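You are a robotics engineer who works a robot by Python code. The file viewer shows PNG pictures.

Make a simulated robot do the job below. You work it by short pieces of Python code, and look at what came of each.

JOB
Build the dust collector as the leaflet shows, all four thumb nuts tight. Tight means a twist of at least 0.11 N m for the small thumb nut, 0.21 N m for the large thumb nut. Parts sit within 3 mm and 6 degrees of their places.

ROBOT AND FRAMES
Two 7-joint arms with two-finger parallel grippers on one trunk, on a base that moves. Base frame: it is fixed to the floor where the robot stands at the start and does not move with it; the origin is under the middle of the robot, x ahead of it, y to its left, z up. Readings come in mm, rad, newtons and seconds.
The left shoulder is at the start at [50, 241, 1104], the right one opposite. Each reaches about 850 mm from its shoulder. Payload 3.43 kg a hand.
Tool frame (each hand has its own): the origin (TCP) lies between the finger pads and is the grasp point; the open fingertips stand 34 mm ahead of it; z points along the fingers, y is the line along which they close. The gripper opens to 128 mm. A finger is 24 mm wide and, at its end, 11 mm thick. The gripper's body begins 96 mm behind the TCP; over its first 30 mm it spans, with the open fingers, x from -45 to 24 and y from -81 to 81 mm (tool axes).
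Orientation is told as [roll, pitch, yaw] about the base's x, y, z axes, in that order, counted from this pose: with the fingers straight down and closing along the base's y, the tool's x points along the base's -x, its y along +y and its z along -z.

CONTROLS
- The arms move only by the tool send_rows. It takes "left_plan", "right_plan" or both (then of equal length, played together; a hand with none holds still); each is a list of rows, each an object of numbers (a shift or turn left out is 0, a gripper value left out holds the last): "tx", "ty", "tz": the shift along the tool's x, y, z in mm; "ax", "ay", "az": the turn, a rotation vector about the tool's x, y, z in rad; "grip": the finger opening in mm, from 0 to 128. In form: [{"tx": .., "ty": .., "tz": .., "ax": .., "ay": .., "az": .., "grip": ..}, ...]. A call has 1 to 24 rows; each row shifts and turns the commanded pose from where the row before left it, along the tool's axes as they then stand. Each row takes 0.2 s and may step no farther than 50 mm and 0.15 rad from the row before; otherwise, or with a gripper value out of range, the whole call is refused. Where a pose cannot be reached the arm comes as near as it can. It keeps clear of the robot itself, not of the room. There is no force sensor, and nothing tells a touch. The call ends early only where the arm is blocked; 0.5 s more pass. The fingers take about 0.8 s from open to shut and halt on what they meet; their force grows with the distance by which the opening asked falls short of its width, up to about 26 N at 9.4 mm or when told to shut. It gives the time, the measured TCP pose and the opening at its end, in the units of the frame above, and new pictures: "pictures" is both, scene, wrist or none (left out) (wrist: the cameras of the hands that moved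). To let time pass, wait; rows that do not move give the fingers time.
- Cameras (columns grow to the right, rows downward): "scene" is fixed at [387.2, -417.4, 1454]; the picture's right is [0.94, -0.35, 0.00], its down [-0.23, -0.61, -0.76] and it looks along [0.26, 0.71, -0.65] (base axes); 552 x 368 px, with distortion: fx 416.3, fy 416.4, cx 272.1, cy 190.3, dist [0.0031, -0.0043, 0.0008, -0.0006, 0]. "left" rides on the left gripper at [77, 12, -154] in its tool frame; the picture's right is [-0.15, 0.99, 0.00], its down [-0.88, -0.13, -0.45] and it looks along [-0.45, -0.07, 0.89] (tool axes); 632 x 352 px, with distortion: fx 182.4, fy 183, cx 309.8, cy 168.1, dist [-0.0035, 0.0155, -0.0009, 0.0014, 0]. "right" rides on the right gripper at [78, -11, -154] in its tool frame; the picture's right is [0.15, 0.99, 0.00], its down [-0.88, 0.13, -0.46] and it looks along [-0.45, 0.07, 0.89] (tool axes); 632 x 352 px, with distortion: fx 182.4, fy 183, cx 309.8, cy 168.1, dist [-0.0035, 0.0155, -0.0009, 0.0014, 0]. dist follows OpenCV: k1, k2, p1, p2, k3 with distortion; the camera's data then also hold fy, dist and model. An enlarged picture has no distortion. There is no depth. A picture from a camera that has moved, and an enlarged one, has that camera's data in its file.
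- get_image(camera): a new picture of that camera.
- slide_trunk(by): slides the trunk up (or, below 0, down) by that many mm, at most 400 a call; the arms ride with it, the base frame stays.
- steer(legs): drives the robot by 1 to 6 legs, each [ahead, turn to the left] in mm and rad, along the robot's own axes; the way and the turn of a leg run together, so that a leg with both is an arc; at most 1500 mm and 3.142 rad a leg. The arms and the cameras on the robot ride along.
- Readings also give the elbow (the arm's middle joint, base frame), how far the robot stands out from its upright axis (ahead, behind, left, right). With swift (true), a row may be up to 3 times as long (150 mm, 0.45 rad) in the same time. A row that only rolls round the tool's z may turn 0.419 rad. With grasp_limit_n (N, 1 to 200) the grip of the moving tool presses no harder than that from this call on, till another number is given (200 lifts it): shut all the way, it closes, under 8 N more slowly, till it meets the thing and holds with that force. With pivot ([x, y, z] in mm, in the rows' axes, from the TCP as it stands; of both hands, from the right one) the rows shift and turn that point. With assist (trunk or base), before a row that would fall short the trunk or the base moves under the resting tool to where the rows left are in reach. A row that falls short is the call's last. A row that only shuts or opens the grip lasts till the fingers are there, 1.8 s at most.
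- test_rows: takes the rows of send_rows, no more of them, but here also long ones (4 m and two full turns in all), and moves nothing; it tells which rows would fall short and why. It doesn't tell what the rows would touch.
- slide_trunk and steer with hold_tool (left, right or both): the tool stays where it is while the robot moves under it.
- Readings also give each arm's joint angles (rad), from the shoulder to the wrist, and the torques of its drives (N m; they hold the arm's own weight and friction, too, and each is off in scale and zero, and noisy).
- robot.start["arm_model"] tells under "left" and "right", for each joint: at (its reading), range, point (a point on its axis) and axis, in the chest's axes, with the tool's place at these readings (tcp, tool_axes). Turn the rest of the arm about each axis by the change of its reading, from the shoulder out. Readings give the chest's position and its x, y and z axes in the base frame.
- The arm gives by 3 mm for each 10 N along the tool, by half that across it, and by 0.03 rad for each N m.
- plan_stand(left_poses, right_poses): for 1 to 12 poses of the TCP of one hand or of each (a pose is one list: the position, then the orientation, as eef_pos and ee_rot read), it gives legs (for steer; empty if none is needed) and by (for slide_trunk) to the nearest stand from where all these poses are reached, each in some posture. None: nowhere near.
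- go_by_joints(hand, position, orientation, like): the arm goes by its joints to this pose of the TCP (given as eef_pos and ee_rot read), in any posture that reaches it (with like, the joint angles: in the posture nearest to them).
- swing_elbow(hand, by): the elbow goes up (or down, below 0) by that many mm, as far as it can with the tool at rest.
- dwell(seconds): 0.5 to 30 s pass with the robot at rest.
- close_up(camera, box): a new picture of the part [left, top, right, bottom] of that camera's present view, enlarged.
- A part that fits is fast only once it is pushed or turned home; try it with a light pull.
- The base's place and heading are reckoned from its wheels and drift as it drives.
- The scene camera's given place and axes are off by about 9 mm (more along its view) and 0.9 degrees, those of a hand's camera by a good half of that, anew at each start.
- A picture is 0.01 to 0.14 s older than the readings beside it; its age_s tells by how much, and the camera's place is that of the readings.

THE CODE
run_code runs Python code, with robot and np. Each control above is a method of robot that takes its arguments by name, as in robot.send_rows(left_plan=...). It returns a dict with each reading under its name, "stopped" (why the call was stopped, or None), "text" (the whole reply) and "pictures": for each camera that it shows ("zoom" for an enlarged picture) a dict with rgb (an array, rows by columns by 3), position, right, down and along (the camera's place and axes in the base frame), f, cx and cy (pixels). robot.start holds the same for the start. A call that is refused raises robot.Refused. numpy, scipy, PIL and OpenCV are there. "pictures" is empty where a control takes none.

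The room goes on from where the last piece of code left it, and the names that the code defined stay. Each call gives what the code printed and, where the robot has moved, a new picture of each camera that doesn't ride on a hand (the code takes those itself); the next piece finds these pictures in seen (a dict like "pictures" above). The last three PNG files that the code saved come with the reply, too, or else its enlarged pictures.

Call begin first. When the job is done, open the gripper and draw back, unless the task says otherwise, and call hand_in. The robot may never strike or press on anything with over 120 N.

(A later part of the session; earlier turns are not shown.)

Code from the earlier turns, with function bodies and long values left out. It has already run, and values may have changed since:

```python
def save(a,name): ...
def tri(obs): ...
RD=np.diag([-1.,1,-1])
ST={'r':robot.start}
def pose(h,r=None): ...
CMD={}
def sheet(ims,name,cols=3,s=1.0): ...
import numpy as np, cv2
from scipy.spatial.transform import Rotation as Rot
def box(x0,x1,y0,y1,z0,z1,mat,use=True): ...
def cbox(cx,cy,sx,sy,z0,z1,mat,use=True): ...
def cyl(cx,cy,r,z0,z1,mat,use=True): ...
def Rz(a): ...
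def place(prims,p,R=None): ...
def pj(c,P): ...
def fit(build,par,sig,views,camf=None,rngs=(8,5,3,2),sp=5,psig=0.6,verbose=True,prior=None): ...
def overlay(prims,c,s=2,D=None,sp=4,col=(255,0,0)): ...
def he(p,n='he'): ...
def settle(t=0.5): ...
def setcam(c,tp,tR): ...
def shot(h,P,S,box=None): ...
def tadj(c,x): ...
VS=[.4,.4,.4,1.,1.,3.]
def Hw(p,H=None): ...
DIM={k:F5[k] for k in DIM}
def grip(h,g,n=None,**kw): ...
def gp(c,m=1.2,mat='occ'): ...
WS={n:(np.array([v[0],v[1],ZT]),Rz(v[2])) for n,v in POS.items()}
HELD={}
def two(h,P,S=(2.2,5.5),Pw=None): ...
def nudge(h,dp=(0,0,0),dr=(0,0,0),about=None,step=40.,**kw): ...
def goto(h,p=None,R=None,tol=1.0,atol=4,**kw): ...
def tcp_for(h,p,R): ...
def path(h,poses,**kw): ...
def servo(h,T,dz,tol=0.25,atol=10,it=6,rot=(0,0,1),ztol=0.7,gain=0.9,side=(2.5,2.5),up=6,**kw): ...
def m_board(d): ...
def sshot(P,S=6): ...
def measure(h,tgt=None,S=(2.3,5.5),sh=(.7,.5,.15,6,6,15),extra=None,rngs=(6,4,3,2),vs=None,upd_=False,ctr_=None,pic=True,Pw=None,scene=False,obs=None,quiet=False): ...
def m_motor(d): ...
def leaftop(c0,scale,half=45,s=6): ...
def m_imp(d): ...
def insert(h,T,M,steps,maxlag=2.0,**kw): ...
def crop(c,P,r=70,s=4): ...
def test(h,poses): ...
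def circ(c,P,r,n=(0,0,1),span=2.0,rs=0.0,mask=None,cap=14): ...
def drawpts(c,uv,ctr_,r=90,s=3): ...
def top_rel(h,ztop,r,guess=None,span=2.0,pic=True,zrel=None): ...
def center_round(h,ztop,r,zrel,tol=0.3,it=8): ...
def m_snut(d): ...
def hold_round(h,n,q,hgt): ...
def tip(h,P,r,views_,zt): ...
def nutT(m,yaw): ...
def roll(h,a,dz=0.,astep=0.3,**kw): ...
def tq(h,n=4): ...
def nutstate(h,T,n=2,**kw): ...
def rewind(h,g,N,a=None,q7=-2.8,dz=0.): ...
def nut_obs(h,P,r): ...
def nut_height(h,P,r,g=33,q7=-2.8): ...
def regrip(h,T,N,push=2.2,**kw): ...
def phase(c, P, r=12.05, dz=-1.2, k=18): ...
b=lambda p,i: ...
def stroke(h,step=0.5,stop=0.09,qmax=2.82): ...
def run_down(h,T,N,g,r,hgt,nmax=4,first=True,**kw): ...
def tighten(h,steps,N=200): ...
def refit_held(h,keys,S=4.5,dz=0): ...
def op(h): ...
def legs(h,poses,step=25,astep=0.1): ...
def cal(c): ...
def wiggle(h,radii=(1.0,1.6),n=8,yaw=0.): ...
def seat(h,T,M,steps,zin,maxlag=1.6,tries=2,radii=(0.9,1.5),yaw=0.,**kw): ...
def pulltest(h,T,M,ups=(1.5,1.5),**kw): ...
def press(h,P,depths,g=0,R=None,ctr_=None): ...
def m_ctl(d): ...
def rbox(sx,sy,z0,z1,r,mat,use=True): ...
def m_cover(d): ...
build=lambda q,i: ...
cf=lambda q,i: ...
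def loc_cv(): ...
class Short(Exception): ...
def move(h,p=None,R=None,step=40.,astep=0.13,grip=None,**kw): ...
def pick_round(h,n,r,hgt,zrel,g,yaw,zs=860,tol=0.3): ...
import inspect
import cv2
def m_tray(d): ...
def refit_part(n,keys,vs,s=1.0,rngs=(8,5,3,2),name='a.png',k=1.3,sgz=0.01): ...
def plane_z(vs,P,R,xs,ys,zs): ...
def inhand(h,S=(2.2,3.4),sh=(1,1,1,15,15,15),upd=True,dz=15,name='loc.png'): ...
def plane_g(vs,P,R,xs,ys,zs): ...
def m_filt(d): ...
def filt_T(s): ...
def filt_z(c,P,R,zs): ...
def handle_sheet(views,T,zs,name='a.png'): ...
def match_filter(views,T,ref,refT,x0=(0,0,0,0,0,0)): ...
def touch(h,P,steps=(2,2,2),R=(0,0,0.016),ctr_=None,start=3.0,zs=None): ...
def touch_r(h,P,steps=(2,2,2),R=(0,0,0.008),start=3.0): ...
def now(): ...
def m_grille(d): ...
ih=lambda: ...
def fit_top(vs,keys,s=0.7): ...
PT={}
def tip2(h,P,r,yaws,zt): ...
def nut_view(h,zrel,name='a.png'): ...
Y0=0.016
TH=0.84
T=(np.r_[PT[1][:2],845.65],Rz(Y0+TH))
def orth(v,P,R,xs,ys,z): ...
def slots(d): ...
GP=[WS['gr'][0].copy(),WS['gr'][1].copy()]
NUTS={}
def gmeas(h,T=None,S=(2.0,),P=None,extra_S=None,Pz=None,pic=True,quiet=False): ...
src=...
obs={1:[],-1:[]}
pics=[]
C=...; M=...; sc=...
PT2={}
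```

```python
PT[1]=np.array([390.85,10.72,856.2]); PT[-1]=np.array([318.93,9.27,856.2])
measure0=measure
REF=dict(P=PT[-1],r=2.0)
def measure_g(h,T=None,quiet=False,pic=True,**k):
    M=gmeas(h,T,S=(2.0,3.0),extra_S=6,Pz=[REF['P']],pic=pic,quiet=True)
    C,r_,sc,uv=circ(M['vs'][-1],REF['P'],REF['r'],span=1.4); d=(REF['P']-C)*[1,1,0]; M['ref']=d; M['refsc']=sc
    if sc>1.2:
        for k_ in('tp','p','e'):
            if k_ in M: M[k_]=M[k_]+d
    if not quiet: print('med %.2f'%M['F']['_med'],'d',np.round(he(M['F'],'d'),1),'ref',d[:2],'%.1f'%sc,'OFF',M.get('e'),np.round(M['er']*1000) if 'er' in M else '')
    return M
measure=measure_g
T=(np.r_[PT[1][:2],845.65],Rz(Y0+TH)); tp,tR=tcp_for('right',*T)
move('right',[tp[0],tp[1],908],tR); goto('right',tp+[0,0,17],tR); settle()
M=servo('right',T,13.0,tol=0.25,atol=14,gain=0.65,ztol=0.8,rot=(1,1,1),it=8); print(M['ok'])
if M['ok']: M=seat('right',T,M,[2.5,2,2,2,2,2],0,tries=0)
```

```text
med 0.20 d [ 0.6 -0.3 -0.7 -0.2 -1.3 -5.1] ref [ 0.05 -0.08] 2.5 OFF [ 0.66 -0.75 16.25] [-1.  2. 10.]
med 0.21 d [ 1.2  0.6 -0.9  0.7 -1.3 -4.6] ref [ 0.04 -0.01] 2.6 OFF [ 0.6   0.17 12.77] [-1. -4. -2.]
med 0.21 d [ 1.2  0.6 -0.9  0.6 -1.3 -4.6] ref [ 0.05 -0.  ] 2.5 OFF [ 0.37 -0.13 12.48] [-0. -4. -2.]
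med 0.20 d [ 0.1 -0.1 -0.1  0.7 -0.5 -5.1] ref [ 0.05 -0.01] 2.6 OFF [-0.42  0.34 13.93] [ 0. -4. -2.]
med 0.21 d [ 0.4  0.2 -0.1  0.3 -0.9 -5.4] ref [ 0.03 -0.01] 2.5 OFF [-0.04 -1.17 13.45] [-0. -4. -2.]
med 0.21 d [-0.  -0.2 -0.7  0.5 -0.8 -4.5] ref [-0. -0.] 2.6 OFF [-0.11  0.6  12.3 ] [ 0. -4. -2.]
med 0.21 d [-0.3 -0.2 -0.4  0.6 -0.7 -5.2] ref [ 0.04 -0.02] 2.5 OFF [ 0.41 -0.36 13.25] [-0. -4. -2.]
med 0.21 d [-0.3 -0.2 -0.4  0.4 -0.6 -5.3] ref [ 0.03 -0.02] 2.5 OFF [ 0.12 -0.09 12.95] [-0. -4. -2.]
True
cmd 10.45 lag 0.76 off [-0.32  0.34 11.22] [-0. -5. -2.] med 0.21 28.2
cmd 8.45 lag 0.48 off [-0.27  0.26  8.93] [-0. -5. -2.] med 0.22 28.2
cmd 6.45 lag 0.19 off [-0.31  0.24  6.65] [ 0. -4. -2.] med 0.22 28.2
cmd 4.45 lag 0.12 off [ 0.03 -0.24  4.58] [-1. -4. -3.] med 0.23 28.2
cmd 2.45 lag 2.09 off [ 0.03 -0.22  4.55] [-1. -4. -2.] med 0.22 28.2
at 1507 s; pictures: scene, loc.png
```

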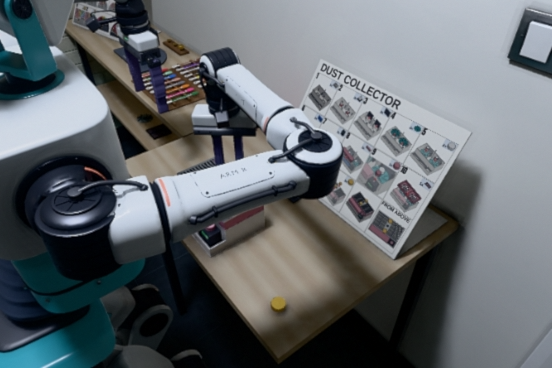

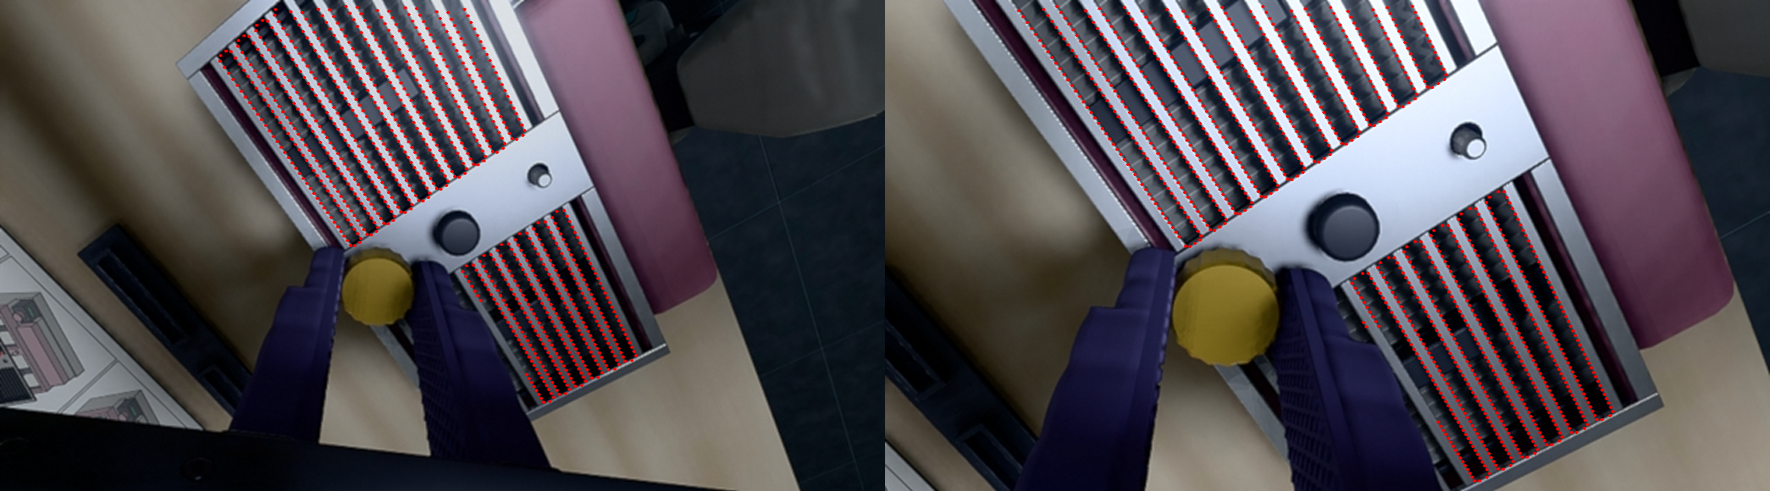

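```python
def yaw_now(h): R=CMD[h][1]@RD.T; return np.arctan2(R[1,0],R[0,0])
def top_z(h,M,axis,zg,r=13.45):
    """height of the nut's top: where the ray through its disc's centre passes the post's axis"""
    c=setcam(shot(h,np.r_[axis[:2],zg],6),M['tp'],M['tR'])
    C,r_,sc,uv=circ(c,np.r_[axis[:2],zg],r,span=1.4,mask=gp(c,0.3),cap=5); o=c['position']; d=C-o
    t=((axis[:2]-o[:2])@d[:2])/(d[:2]@d[:2]); Q=o+t*d
    return Q[2],np.linalg.norm((Q-axis)[:2]),sc,drawpts(c,uv[::3],pj(c,C)[0],110,2)
def lstroke(h,stop=0.11,n=4):
    log=[]; a=yaw_now(h)-(Y0-TH)
    for k in range(n):
        r=roll(h,a/n,astep=0.22); log.append(r[h+'_joint torques'][6])
        if r.get('bad') or (len(log)>1 and min(log[-2:])>stop): return True,log
    return False,log
def back(h,T,zt,g=34):
    """open, roll back, and stand over the post with the TCP at zt"""
    grip(h,g); settle(); roll(h,-((Y0+TH)-yaw_now(h)),astep=0.4); settle(); M=measure(h,T,quiet=True,pic=False)
    d=np.r_[T[0][:2],zt]-M['tp']
    if np.abs(d[:2]).max()>0.5 or abs(d[2])>0.8:
        nudge(h,d*[.6,.6,1],step=3); settle(); M=measure(h,T,quiet=True,pic=False)
    return M
LOG=[]; TURN=0.
def run_large(h,T,n,push,N=14,first=False,stop=0.11):
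    global TURN,ZN
    for k in range(n):
        if not(first and k==0):
            M=back(h,T,ZN+36.44); off=(M['tp']-T[0])[:2]
            grip(h,0,N); settle(); M=measure(h,T,quiet=True,pic=False); z0=M['tp'][2]
            if push: nudge(h,[0,0,-push],step=3)
        else: grip(h,0,N); settle(); z0=ZN+36.44; off=None
        y0=yaw_now(h); done,log=lstroke(h,stop); TURN+=y0-yaw_now(h); settle()
        M=measure(h,T,quiet=True); ZN+=M['tp'][2]-z0
        zt,miss,sc,pic=top_z(h,M,T[0],ZN+14.5); save(pic,'a.png')
        print('turns %.2f'%(TURN/2/np.pi),'tq',log,'dz %.2f'%(M['tp'][2]-z0),'gap %.2f'%(ZN-T[0][2]),'seen %.2f (%.1f %.1f)'%(zt-14.5-T[0][2],miss,sc),'tcp',(M['tp']-T[0])[:2],'open',op(h),'start',off)
        if push: nudge(h,[0,0,max(0,push+(M['tp'][2]-z0))],step=3)
        if done: return True
    return False
ZN=M['p'][2]
done=run_large('right',T,4,2.1,first=True)
```

```text
turns 0.27 tq [0.03, 0.08, 0.03, 0.03] dz -0.42 gap 4.13 seen 3.48 (0.0 2.3) tcp [-0.13 -0.16] open 28.5 start None
turns 0.53 tq [0.04, 0.06, 0.06, 0.01] dz -0.47 gap 3.66 seen 3.27 (0.0 2.2) tcp [-0.33  0.08] open 28.1 start [-0.24 -0.14]
turns 0.80 tq [0.02, 0.05, 0.02, 0.02] dz -0.54 gap 3.11 seen 2.97 (0.0 2.2) tcp [-0.24 -0.29] open 27.3 start [-0.05  0.06]
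turns 1.07 tq [0.03, 0.04, 0.04, 0.05] dz -0.36 gap 2.75 seen 2.77 (0.0 2.1) tcp [-0.12 -0.22] open 27.4 start [0.27 0.01]
at 1541 s; pictures: scene, loc.png, a.png
```

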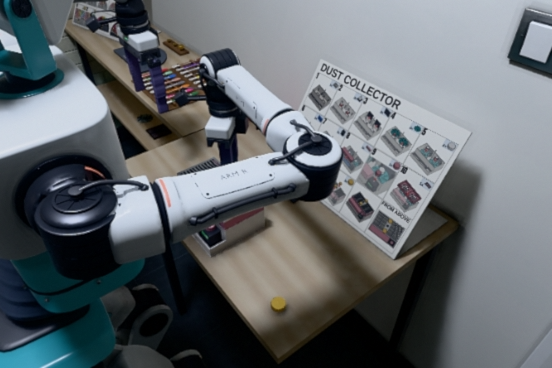

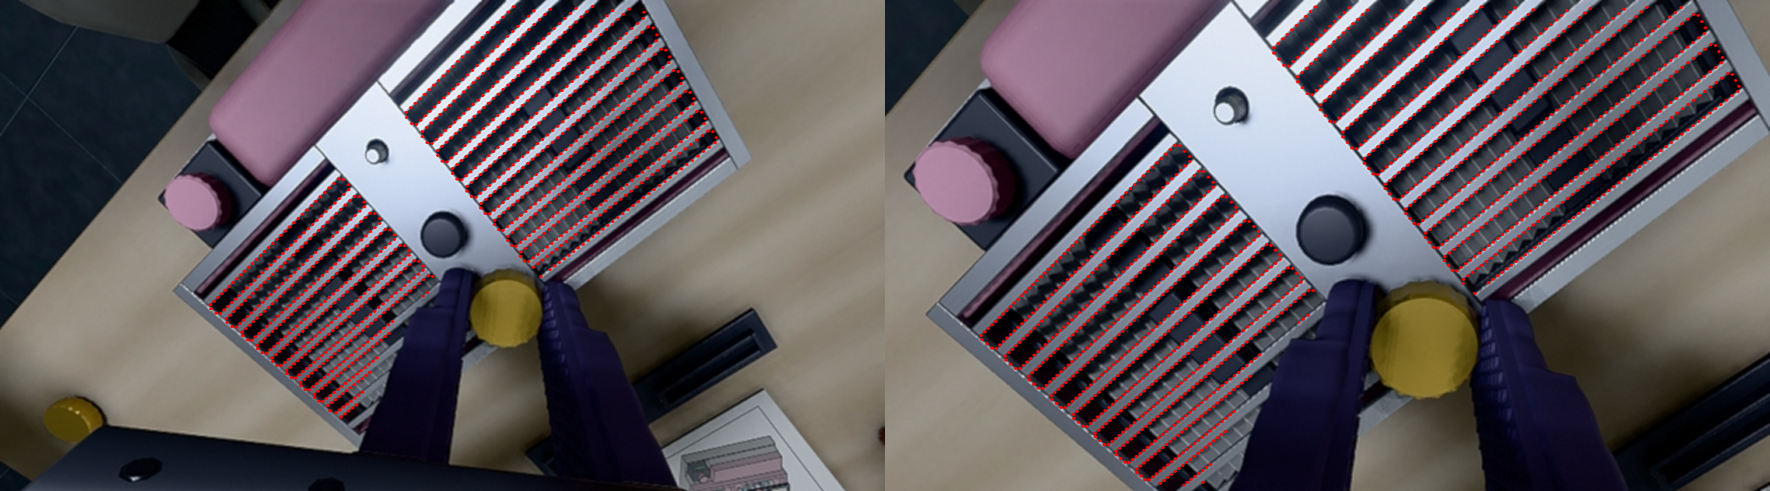

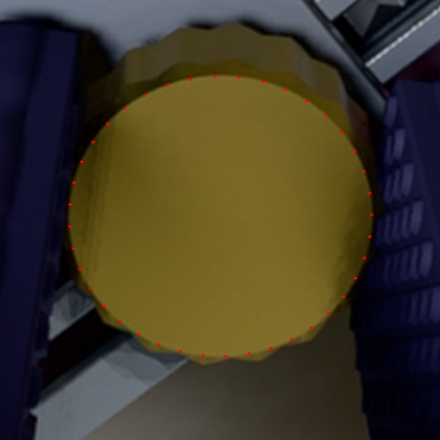

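```python
src=inspect.getsource(run_large).replace("save(pic,'a.png')","save(pic,'a.png')\n        if sc>1.5 and miss<0.4: ZN=zt-14.5+0.4")
exec(src); ZN=T[0][2]+3.2
done=run_large('right',T,6,1.2); print(done)
```

```text
turns 1.34 tq [0.05, 0.04, 0.06, 0.06] dz -0.39 gap 2.97 seen 2.57 (0.1 2.2) tcp [ 0.14 -0.35] open 27.7 start [ 0.02 -0.17]
turns 1.60 tq [0.0, 0.05, 0.02, 0.07] dz -0.38 gap 2.68 seen 2.28 (0.0 2.3) tcp [-0.27 -0.1 ] open 28.2 start [ 0.19 -0.24]
turns 1.87 tq [0.08, 0.05, 0.05, 0.05] dz -0.18 gap 2.46 seen 2.06 (0.1 2.3) tcp [ 0.11 -0.38] open 28.4 start [0.73 0.17]
turns 2.14 tq [0.05, 0.05, 0.07, 0.0] dz -0.47 gap 2.27 seen 1.87 (0.0 2.3) tcp [-0.19 -0.2 ] open 28.4 start [-0.27  0.37]
turns 2.40 tq [0.05, 0.05, 0.07, 0.02] dz -0.53 gap 1.76 seen 1.36 (0.0 2.2) tcp [-0.09 -0.49] open 28.4 start [-0.18  0.55]
turns 2.67 tq [0.08, 0.03, 0.06, 0.04] dz -0.41 gap 1.63 seen 1.23 (0.0 2.2) tcp [ 0.02 -0.51] open 28.2 start [-0.01  0.44]
False
at 1599 s; pictures: scene, loc.png, a.png
```

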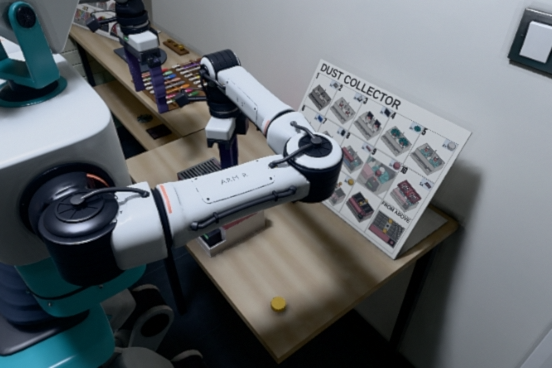

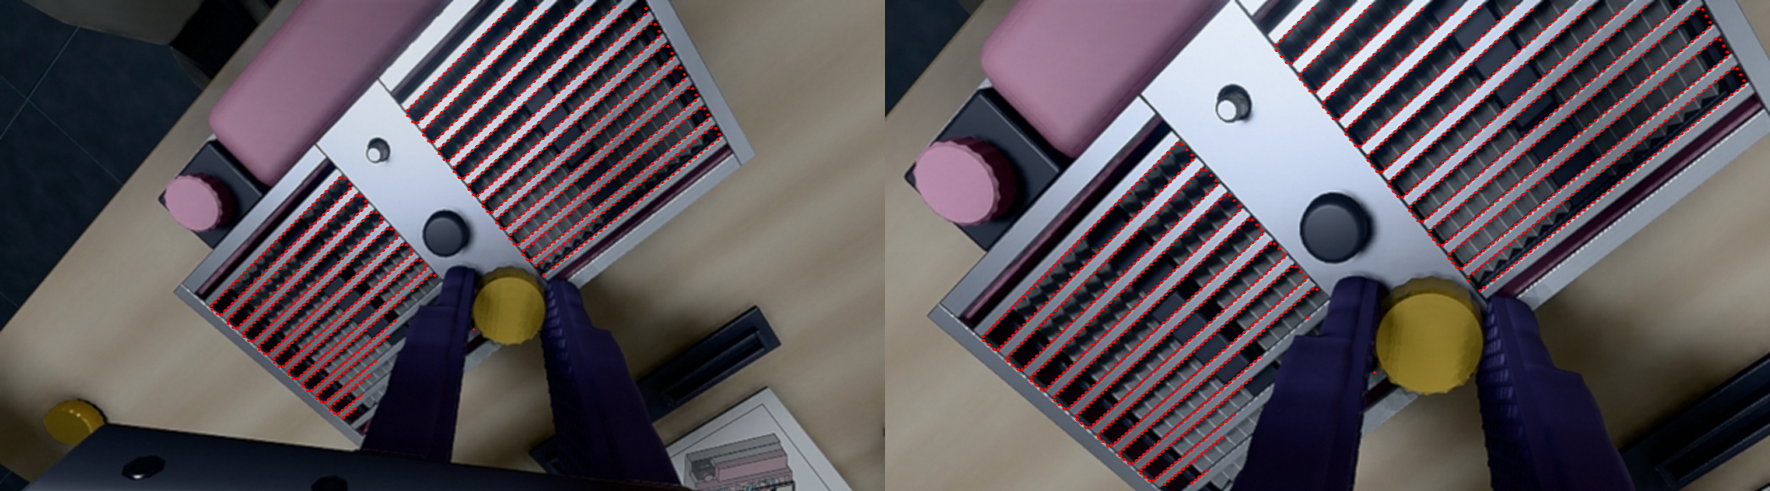

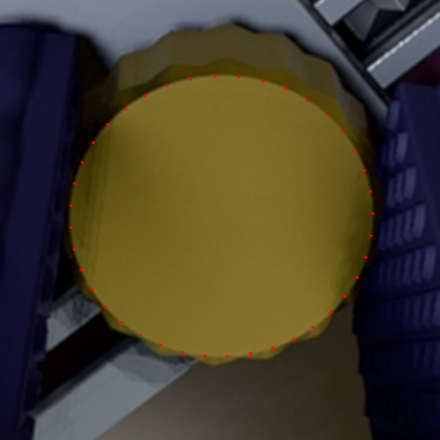

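```python
done=run_large('right',T,7,0.8,stop=0.12); print(done,yaw_now('right'))
```

```text
turns 2.94 tq [0.07, 0.05, 0.05, 0.03] dz -0.24 gap 1.36 seen 0.96 (0.0 2.2) tcp [ 0.18 -0.55] open 27.7 start [0.52 0.62]
turns 3.21 tq [0.02, -0.04, 0.04, 0.02] dz -0.32 gap 1.23 seen 0.83 (0.0 2.3) tcp [-0.5  0.2] open 27.2 start [-0.1  -0.58]
turns 3.47 tq [0.01, 0.05, 0.08, 0.0] dz -0.63 gap 0.80 seen 0.40 (0.0 2.2) tcp [ 0.46 -0.63] open 27.6 start [0.51 0.36]
turns 3.74 tq [0.08, 0.03, 0.07, 0.04] dz -0.56 gap 0.52 seen 0.12 (0.0 2.2) tcp [-0.68  0.16] open 27.9 start [-0.54 -0.09]
turns 4.01 tq [0.04, 0.01, 0.1, 0.16] dz -0.21 gap 0.48 seen 0.08 (0.0 2.3) tcp [-1.26  0.82] open 27.4 start [ 0.01 -0.14]
turns 4.14 tq [0.16, 0.21] dz -0.04 gap 0.68 seen 0.28 (0.0 2.3) tcp [-0.16 -0.3 ] open 27.3 start [-0.58 -0.17]
True 0.015998995136019743
at 1660 s; pictures: scene, loc.png, a.png
```

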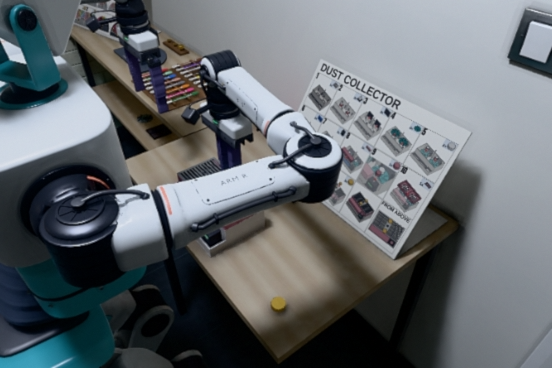

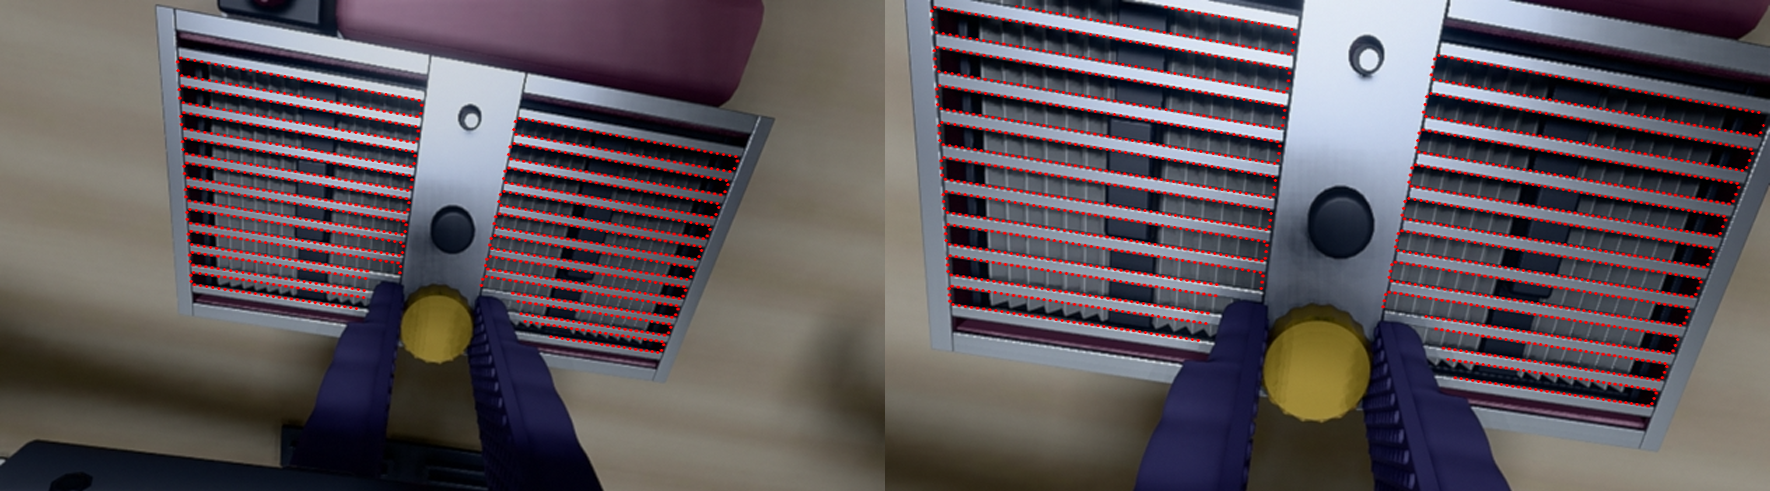

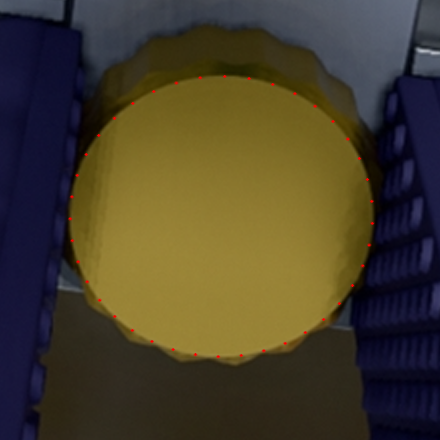

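```python
ZN=T[0][2]+0.6
M=back('right',T,ZN+36.44); print((M['tp']-T[0]))
grip('right',0,200); settle()
def tight_large(h,goal,step=0.12):
    c0,im0=nut_view(h,21.9); last=[]; tot=0
    while yaw_now(h)-step>=Y0-TH-1e-6:
        r=roll(h,step); tot+=step; t_=r[h+'_joint torques'][6]; last.append(t_); print('turn %.2f tq %.2f rest'%(tot,t_),tq(h,1),r[h+'_opening'])
        if r.get('bad') or (len(last)>=3 and np.mean(last[-3:])>=goal): break
    c1,im1=nut_view(h,21.9); save(cv2.resize(np.hstack([im0,im1]),None,fx=.7,fy=.7,interpolation=cv2.INTER_AREA),'a.png'); return last
last=tight_large('right',0.36)
```

```text
[-0.28 -0.03 36.76]
turn 0.12 tq 0.18 rest [0.14] 27.6
turn 0.24 tq 0.23 rest [0.09] 27.5
turn 0.36 tq 0.27 rest [0.16] 27.5
turn 0.48 tq 0.31 rest [0.15] 27.5
turn 0.60 tq 0.28 rest [0.13] 26.7
turn 0.72 tq 0.31 rest [0.19] 26.7
turn 0.84 tq 0.32 rest [0.16] 26.7
turn 0.96 tq 0.33 rest [0.19] 26.7
turn 1.08 tq 0.30 rest [0.21] 26.7
turn 1.20 tq 0.37 rest [0.15] 26.7
turn 1.32 tq 0.36 rest [0.18] 26.7
turn 1.44 tq 0.35 rest [0.19] 26.8
at 1676 s; pictures: scene, a.png
```

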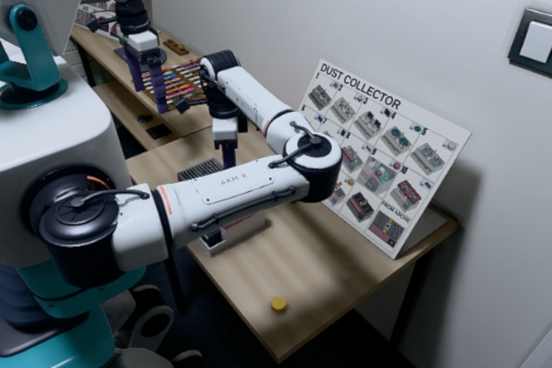

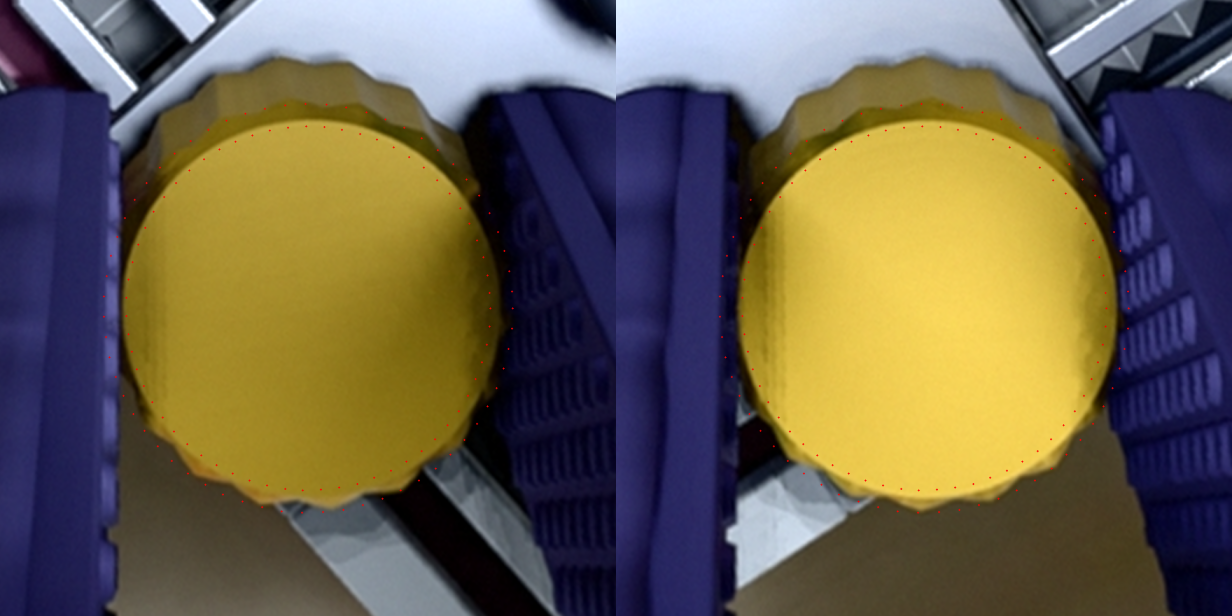

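```python
M=back('right',T,ZN+36.44); print((M['tp']-T[0]))
grip('right',0,200); settle()
last=tight_large('right',0.41)
```

```text
[-0.18 -0.03 36.48]
turn 0.12 tq 0.34 rest [0.21] 28.2
turn 0.24 tq 0.24 rest [0.12] 28.3
turn 0.36 tq 0.13 rest [0.04] 27.7
turn 0.48 tq 0.23 rest [0.17] 27.4
turn 0.60 tq 0.38 rest [0.2] 27.0
turn 0.72 tq 0.42 rest [0.23] 27.0
turn 0.84 tq 0.44 rest [0.32] 27.1
at 1687 s; pictures: scene, a.png
```

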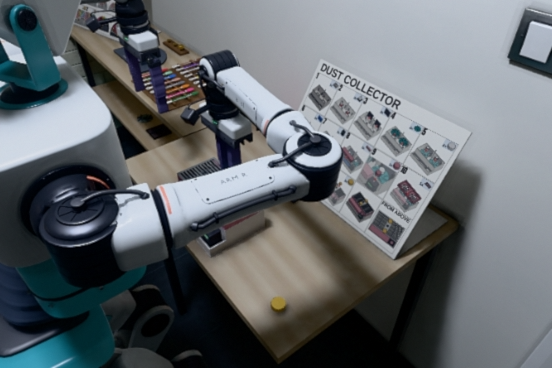

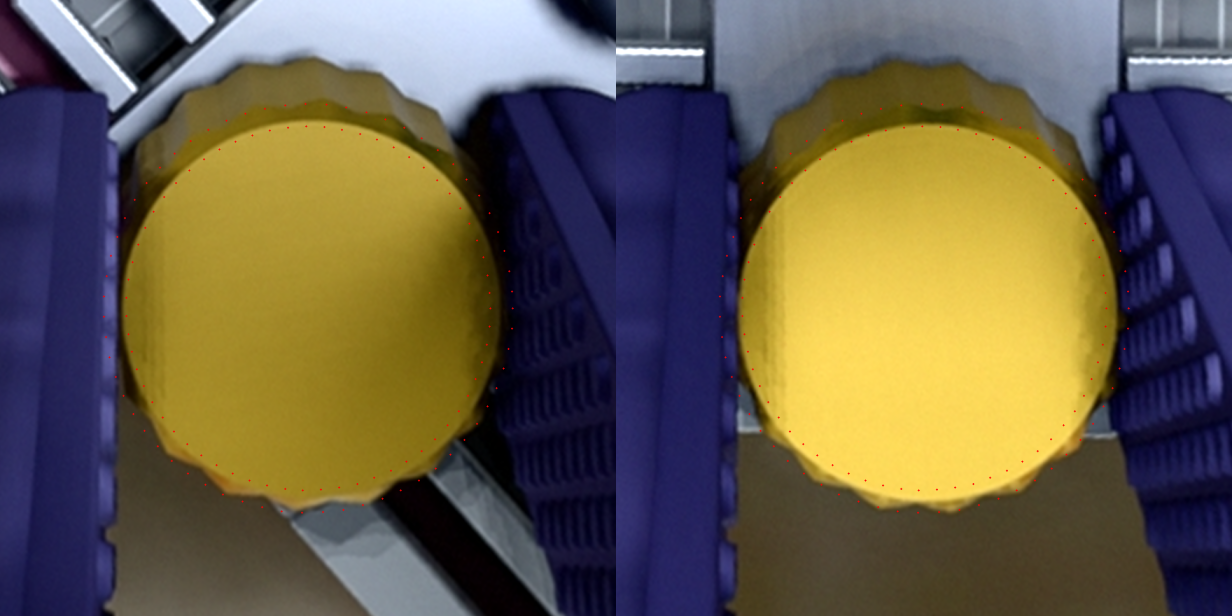

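```python
grip('right',35); settle(); del HELD['right']; WS['N1']=(np.r_[T[0][:2],845.65],np.eye(3)); NUTS['N1']=np.r_[T[0][:2],860.3]
nudge('right',[0,0,25],step=6); p,R=CMD['right']; move('right',[p[0],p[1],925])
move('right',[310,-230,925],[0,0,0.86],grip=42)
pick_round('right','N2',13.45,14.5,22.3,42,0.86,zs=870)
c0,im0=nut_view('right',HELD['right'][1][2]-14.5); save(im0,'a.png'); print(HELD['right'][1])
```

```text
[ 304.1  -277.61  775.6 ] [  0.03  -0.37 -40.9 ] 0.5796676874160767
top in tool [-0.49  0.47 23.22] score 0.53
top in tool [ 0.76  0.4  21.42] score 0.56
top in tool [-0.09 -0.43 22.06] score 0.52
[-0.2  -0.19 22.17] 27.5
[-0.2  -0.19 36.67]
at 1702 s; pictures: scene, loc.png, a.png
```

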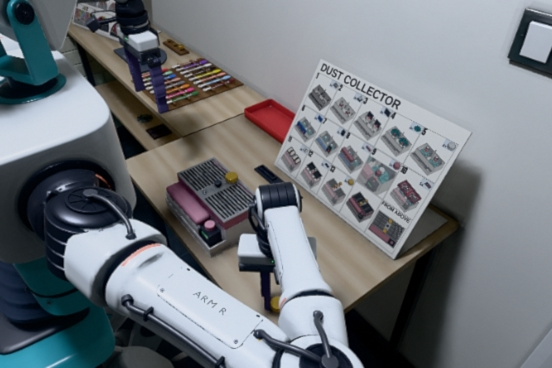

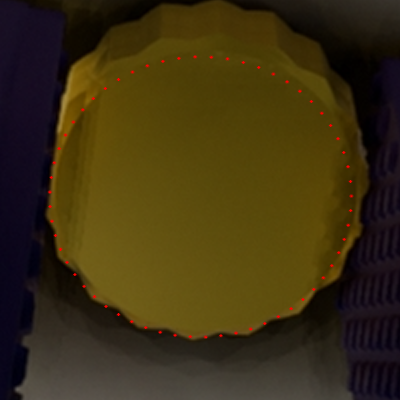

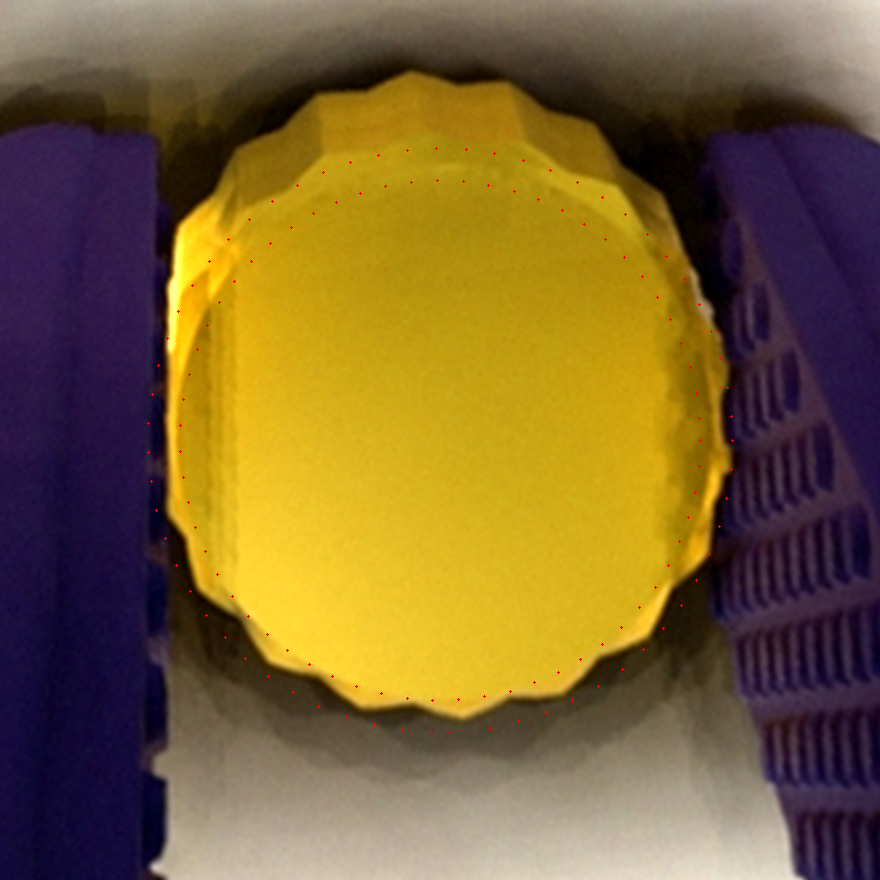

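```python
HELD['right'][1]=np.array([0.38,0.2,36.67]); p,R=CMD['right']; zs=915
ok=legs('right',[([p[0],p[1],815],R),([p[0],p[1],870],R),([p[0],p[1],zs],R),([325,-100,zs],R)],step=12); print(ok,op('right'))
obs=[];pics=[];NO=[]
for yw in (Y0+TH,Y0-TH,Y0+TH):
    goto('right',[PT[-1][0]+26*np.cos(yw),PT[-1][1]+26*np.sin(yw),908],[0,0,yw],astep=0.14); settle()
    M=gmeas('right',None,S=(2.0,3.0),P=Hw([-5,0,845]),extra_S=6,Pz=[PT[-1],NUTS['N1']])
    c=M['vs'][2]; C,r_,sc,uv=circ(c,PT[-1],2.0,span=1.6); print(C,'%.2f'%sc); obs.append((c,pj(c,C)[0])); pics.append(drawpts(c,uv[::6],pj(c,C)[0],35,6))
    c=M['vs'][3]; C,r_,sc,uv=circ(c,NUTS['N1'],13.45,span=1.6,mask=gp(c,0.5),cap=5); print('   nut',C,'%.2f'%sc); pics.append(drawpts(c,uv[::3],pj(c,C)[0],105,2))
sheet(pics,'s.png',4); print(tri(obs[:2]))
tp,tR=pose('right'); c=shot('right',tp+tR@[0,0,22.17],6); C,rr,sc,uv=circ(c,c['tp']+c['tR']@[0.3,0.2,22.17],13.45,n=-c['tR'][:,2],span=0.6,mask=gp(c,0.3),cap=5); print('in hand',c['tR'].T@(C-c['tp']),sc)
```

```text
True 27.5
med 0.18 n 2809 d [0.0, -0.7, -0.0, 1.1, 0.4, -5.6]
[318.87   9.36 856.2 ] 2.37
   nut [390.89  10.73 860.3 ] 2.42
med 0.21 n 3045 d [-0.0, 0.0, -0.4, -1.3, -0.4, -4.8]
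[319.04   9.84 856.2 ] 2.32
   nut [390.92  11.47 860.3 ] 2.32
med 0.17 n 2802 d [0.5, -0.7, 0.3, 1.6, 0.5, -4.5]
[318.88   9.31 856.2 ] 2.37
   nut [390.89  10.72 860.3 ] 2.30
(array([319.13,   9.67, 855.01]), [0.15, 0.15])
in hand [ 0.4   0.21 22.17] 1.8448827266693115
at 1718 s; pictures: scene, loc.png, s.png
```

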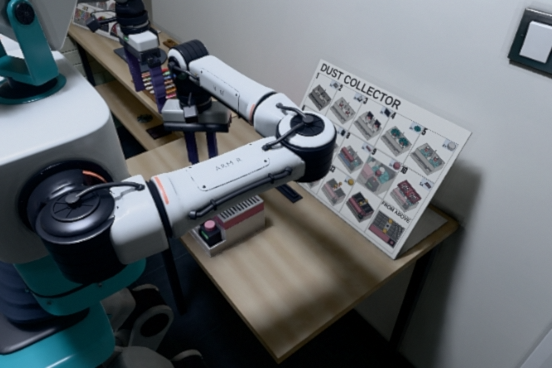

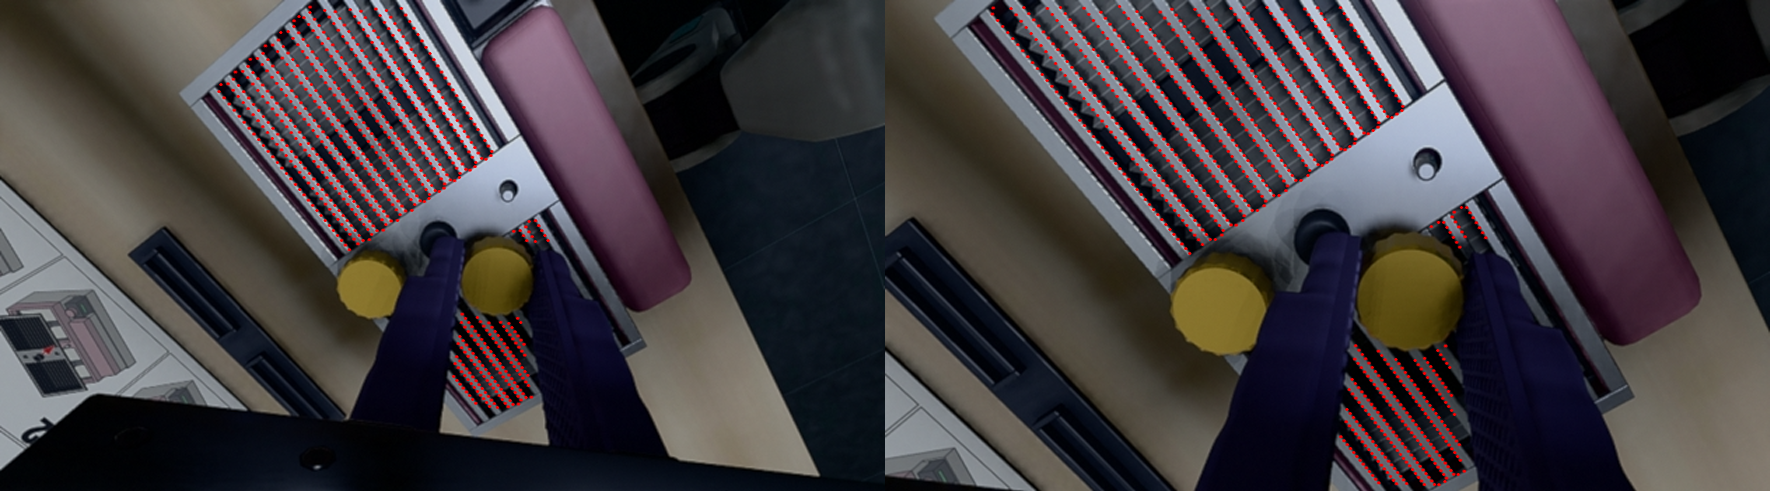

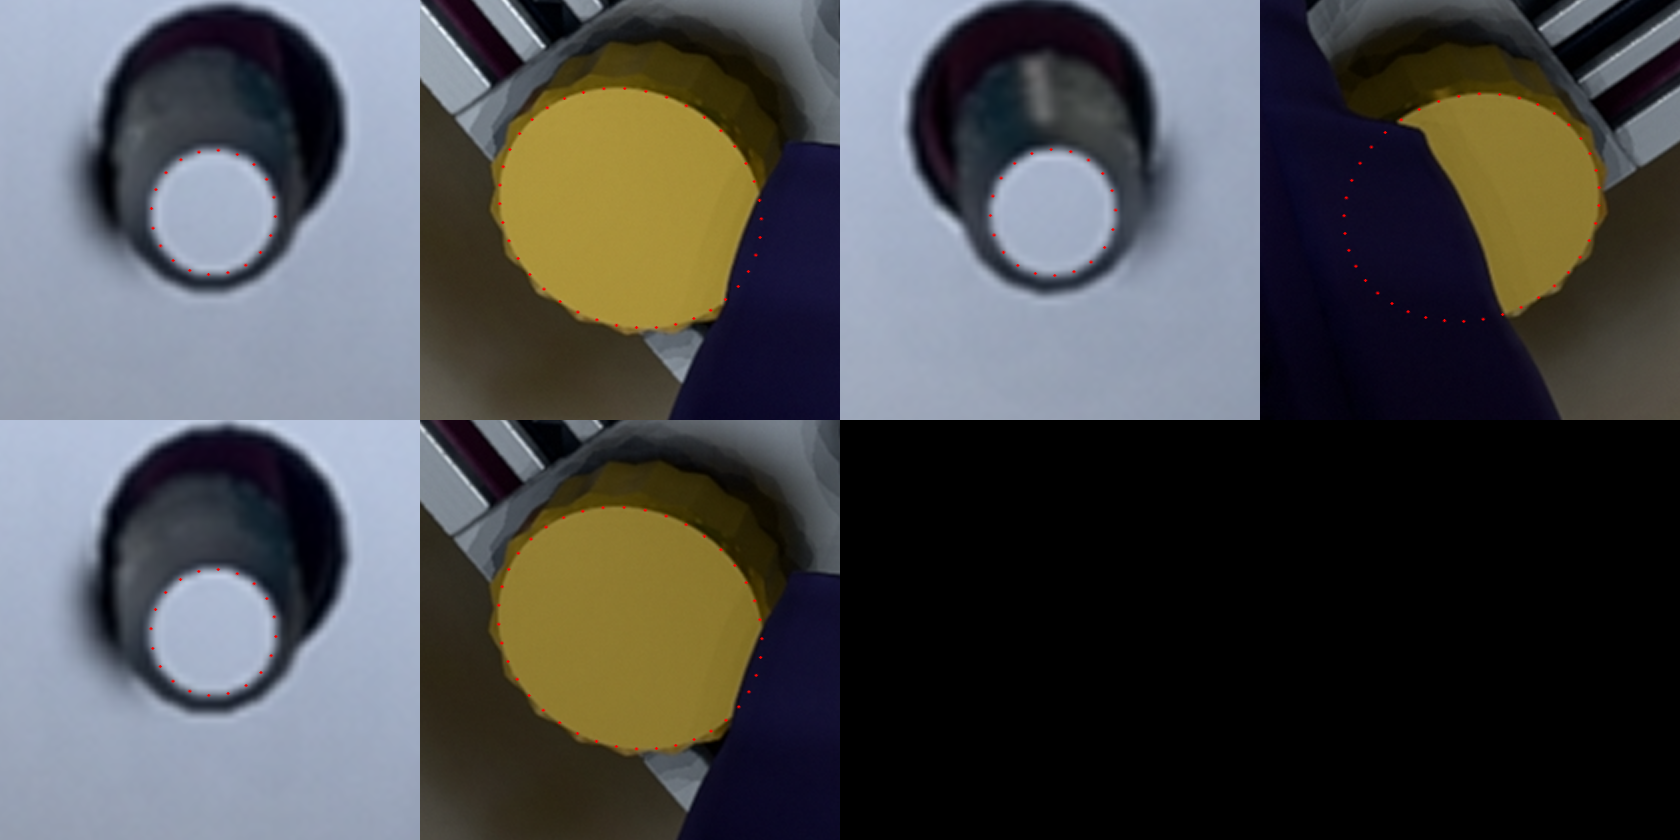

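```python
PT[-1]=np.array([318.88,9.33,856.2]); REF=dict(P=np.array([390.89,10.72,860.3]),r=13.45)
def measure_g(h,T=None,quiet=False,pic=True,**k):
    M=gmeas(h,T,S=(2.0,3.0),P=Hw([-8,0,845]),extra_S=6,Pz=[REF['P']],pic=pic,quiet=True); c=M['vs'][-1]
    try: C,r_,sc,uv=circ(c,REF['P'],REF['r'],span=1.2,mask=gp(c,0.8),cap=5)
    except Exception: C,sc=REF['P'],0
    d=(REF['P']-C)*[1,1,0]; M['ref']=d; M['refsc']=sc
    if sc>1.8 and np.abs(d).max()<1.3:
        for k_ in('tp','p','e'):
            if k_ in M: M[k_]=M[k_]+d
    if not quiet: print('med %.2f'%M['F']['_med'],'d',np.round(he(M['F'],'d'),1),'ref',d[:2],'%.1f'%sc,'OFF',M.get('e'),np.round(M['er']*1000) if 'er' in M else '')
    return M
measure=measure_g
T=(np.r_[PT[-1][:2],845.65],Rz(Y0+TH)); tp,tR=tcp_for('right',*T)
move('right',[tp[0],tp[1],908],tR); goto('right',tp+[0,0,17],tR); settle()
M=servo('right',T,13.0,tol=0.3,atol=14,gain=0.6,ztol=0.9,rot=(1,1,1),it=8); print(M['ok'],ST['r']['right_joint angles'])
if M['ok']: M=seat('right',T,M,[2.5,2,2,2,2,2],0,tries=0)
```

```text
med 0.23 d [ 0.7  0.8 -0.3  0.3 -0.3 -6.2] ref [ 0.22 -0.59] 2.2 OFF [ 0.82 -0.61 17.04] [-1.  5.  4.]
med 0.24 d [ 1.1 -0.3 -0.5  0.6 -0.1 -5.2] ref [ 0.31 -0.54] 2.2 OFF [ 0.57  0.55 13.56] [5. 1. 5.]
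med 0.24 d [ 0.6  0.2 -0.8  0.4  0.1 -5.6] ref [ 0.25 -0.56] 2.2 OFF [-0.15 -0.71 12.08] [6. 2. 5.]
med 0.23 d [ 0.6  0.1 -0.3  0.6 -0.1 -5.7] ref [ 0.26 -0.48] 2.2 OFF [ 0.71  0.25 12.49] [5. 1. 5.]
med 0.23 d [ 1.1  0.1 -0.5  0.5 -0.1 -5.7] ref [ 0.24 -0.49] 2.1 OFF [ 0.44 -0.25 12.98] [5. 1. 5.]
med 0.23 d [ 1.7  0.6 -0.6  0.2 -0.2 -5.5] ref [ 0.24 -0.5 ] 2.1 OFF [ 0.72 -0.53 12.86] [6. 1. 5.]
med 0.23 d [ 1.1 -0.2  0.3  1.2 -0.1 -5.3] ref [ 0.26 -0.53] 2.2 OFF [-0.15  0.05 13.14] [6. 1. 5.]
True [1.559, 0.218, -1.459, 1.991, -1.538, 1.67, -2.222]
cmd 10.64 lag 0.44 off [-0.19 -0.04 11.08] [6. 2. 5.] med 0.24 27.5
cmd 8.64 lag 0.08 off [-0.15 -0.05  8.72] [6. 1. 5.] med 0.24 27.5
cmd 6.64 lag 0.47 off [-0.33  0.24  7.11] [ 4. -1.  5.] med 0.24 27.5
cmd 4.64 lag -0.07 off [ 0.25 -0.22  4.57] [ 3. -1.  5.] med 0.24 27.4
cmd 2.64 lag 1.91 off [ 0.26 -0.22  4.55] [ 3. -1.  5.] med 0.24 27.4
at 1740 s; pictures: scene, loc.png
```

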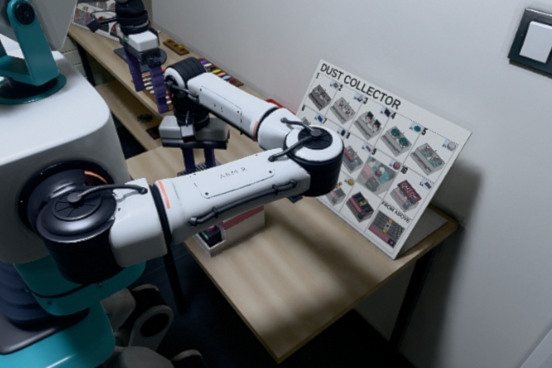

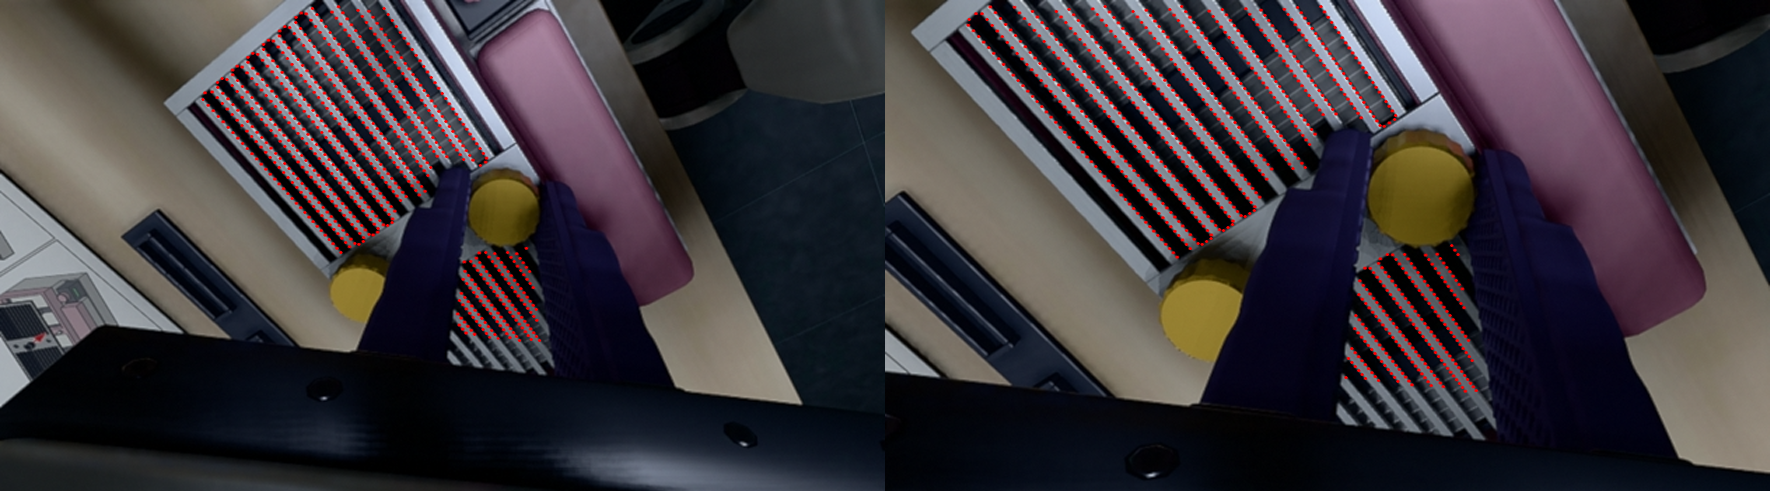

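```python
def run_large2(h,T,n,push,N=14,first=False,stop=0.12):
    global TURN
    for k in range(n):
        ZN=T[0][2]+max(0.7,4.4-TURN/2/np.pi)
        if not(first and k==0):
            M=back(h,T,ZN+36.44); off=(M['tp']-T[0])[:2]
            grip(h,0,N); settle(); M=measure(h,T,quiet=True,pic=False); z0=M['tp'][2]
            if push: nudge(h,[0,0,-push],step=3)
        else: grip(h,0,N); settle(); z0=T[0][2]+4.55+36.67; off=None
        y0=yaw_now(h); done,log=lstroke(h,stop); TURN+=y0-yaw_now(h); settle()
        M=measure(h,T,quiet=True)
        zt,miss,sc,pic=top_z(h,M,T[0],ZN+14.2); save(pic,'a.png')
        print('turns %.2f'%(TURN/2/np.pi),'tq',log,'dz %.2f'%(M['tp'][2]-z0),'seen %.2f (%.1f %.1f)'%(zt-14.5-T[0][2],miss,sc),'tcp',(M['tp']-T[0]),'ref %.1f'%M['refsc'],'open',op(h),'start',off)
        if push: nudge(h,[0,0,max(0,push+max(-0.6,M['tp'][2]-z0))],step=3)
        if done: return True
    return False
TURN=0.
done=run_large2('right',T,4,2.0,first=True); print(done)
```

```text
numpy/_core/fromnumeric.py:3860: RuntimeWarning: Mean of empty slice.
  return _methods._mean(a, axis=axis, dtype=dtype,
numpy/_core/_methods.py:144: RuntimeWarning: invalid value encountered in divide
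  ret = ret.dtype.type(ret / rcount)
turns 0.27 tq [0.02, 0.06, 0.02, 0.06] dz -0.62 seen 3.84 (0.1 2.2) tcp [ 0.01 -0.26 40.6 ] ref nan open 27.7 start None
turns 0.53 tq [0.05, 0.01, 0.03, 0.06] dz -0.45 seen 3.74 (0.0 2.1) tcp [-0.2  -0.29 40.54] ref nan open 27.2 start [-0.1  0.4]
turns 0.80 tq [0.07, 0.01, 0.03, 0.07] dz -0.28 seen 3.48 (0.0 2.2) tcp [-0.53  0.19 40.23] ref nan open 28.0 start [0.24 0.35]
turns 1.07 tq [0.07, 0.07, 0.06, 0.06] dz -0.60 seen 2.97 (0.1 2.2) tcp [-0.16 -0.07 38.82] ref nan open 27.7 start [-0.21  0.03]
False
at 1775 s; pictures: scene, loc.png, a.png
```

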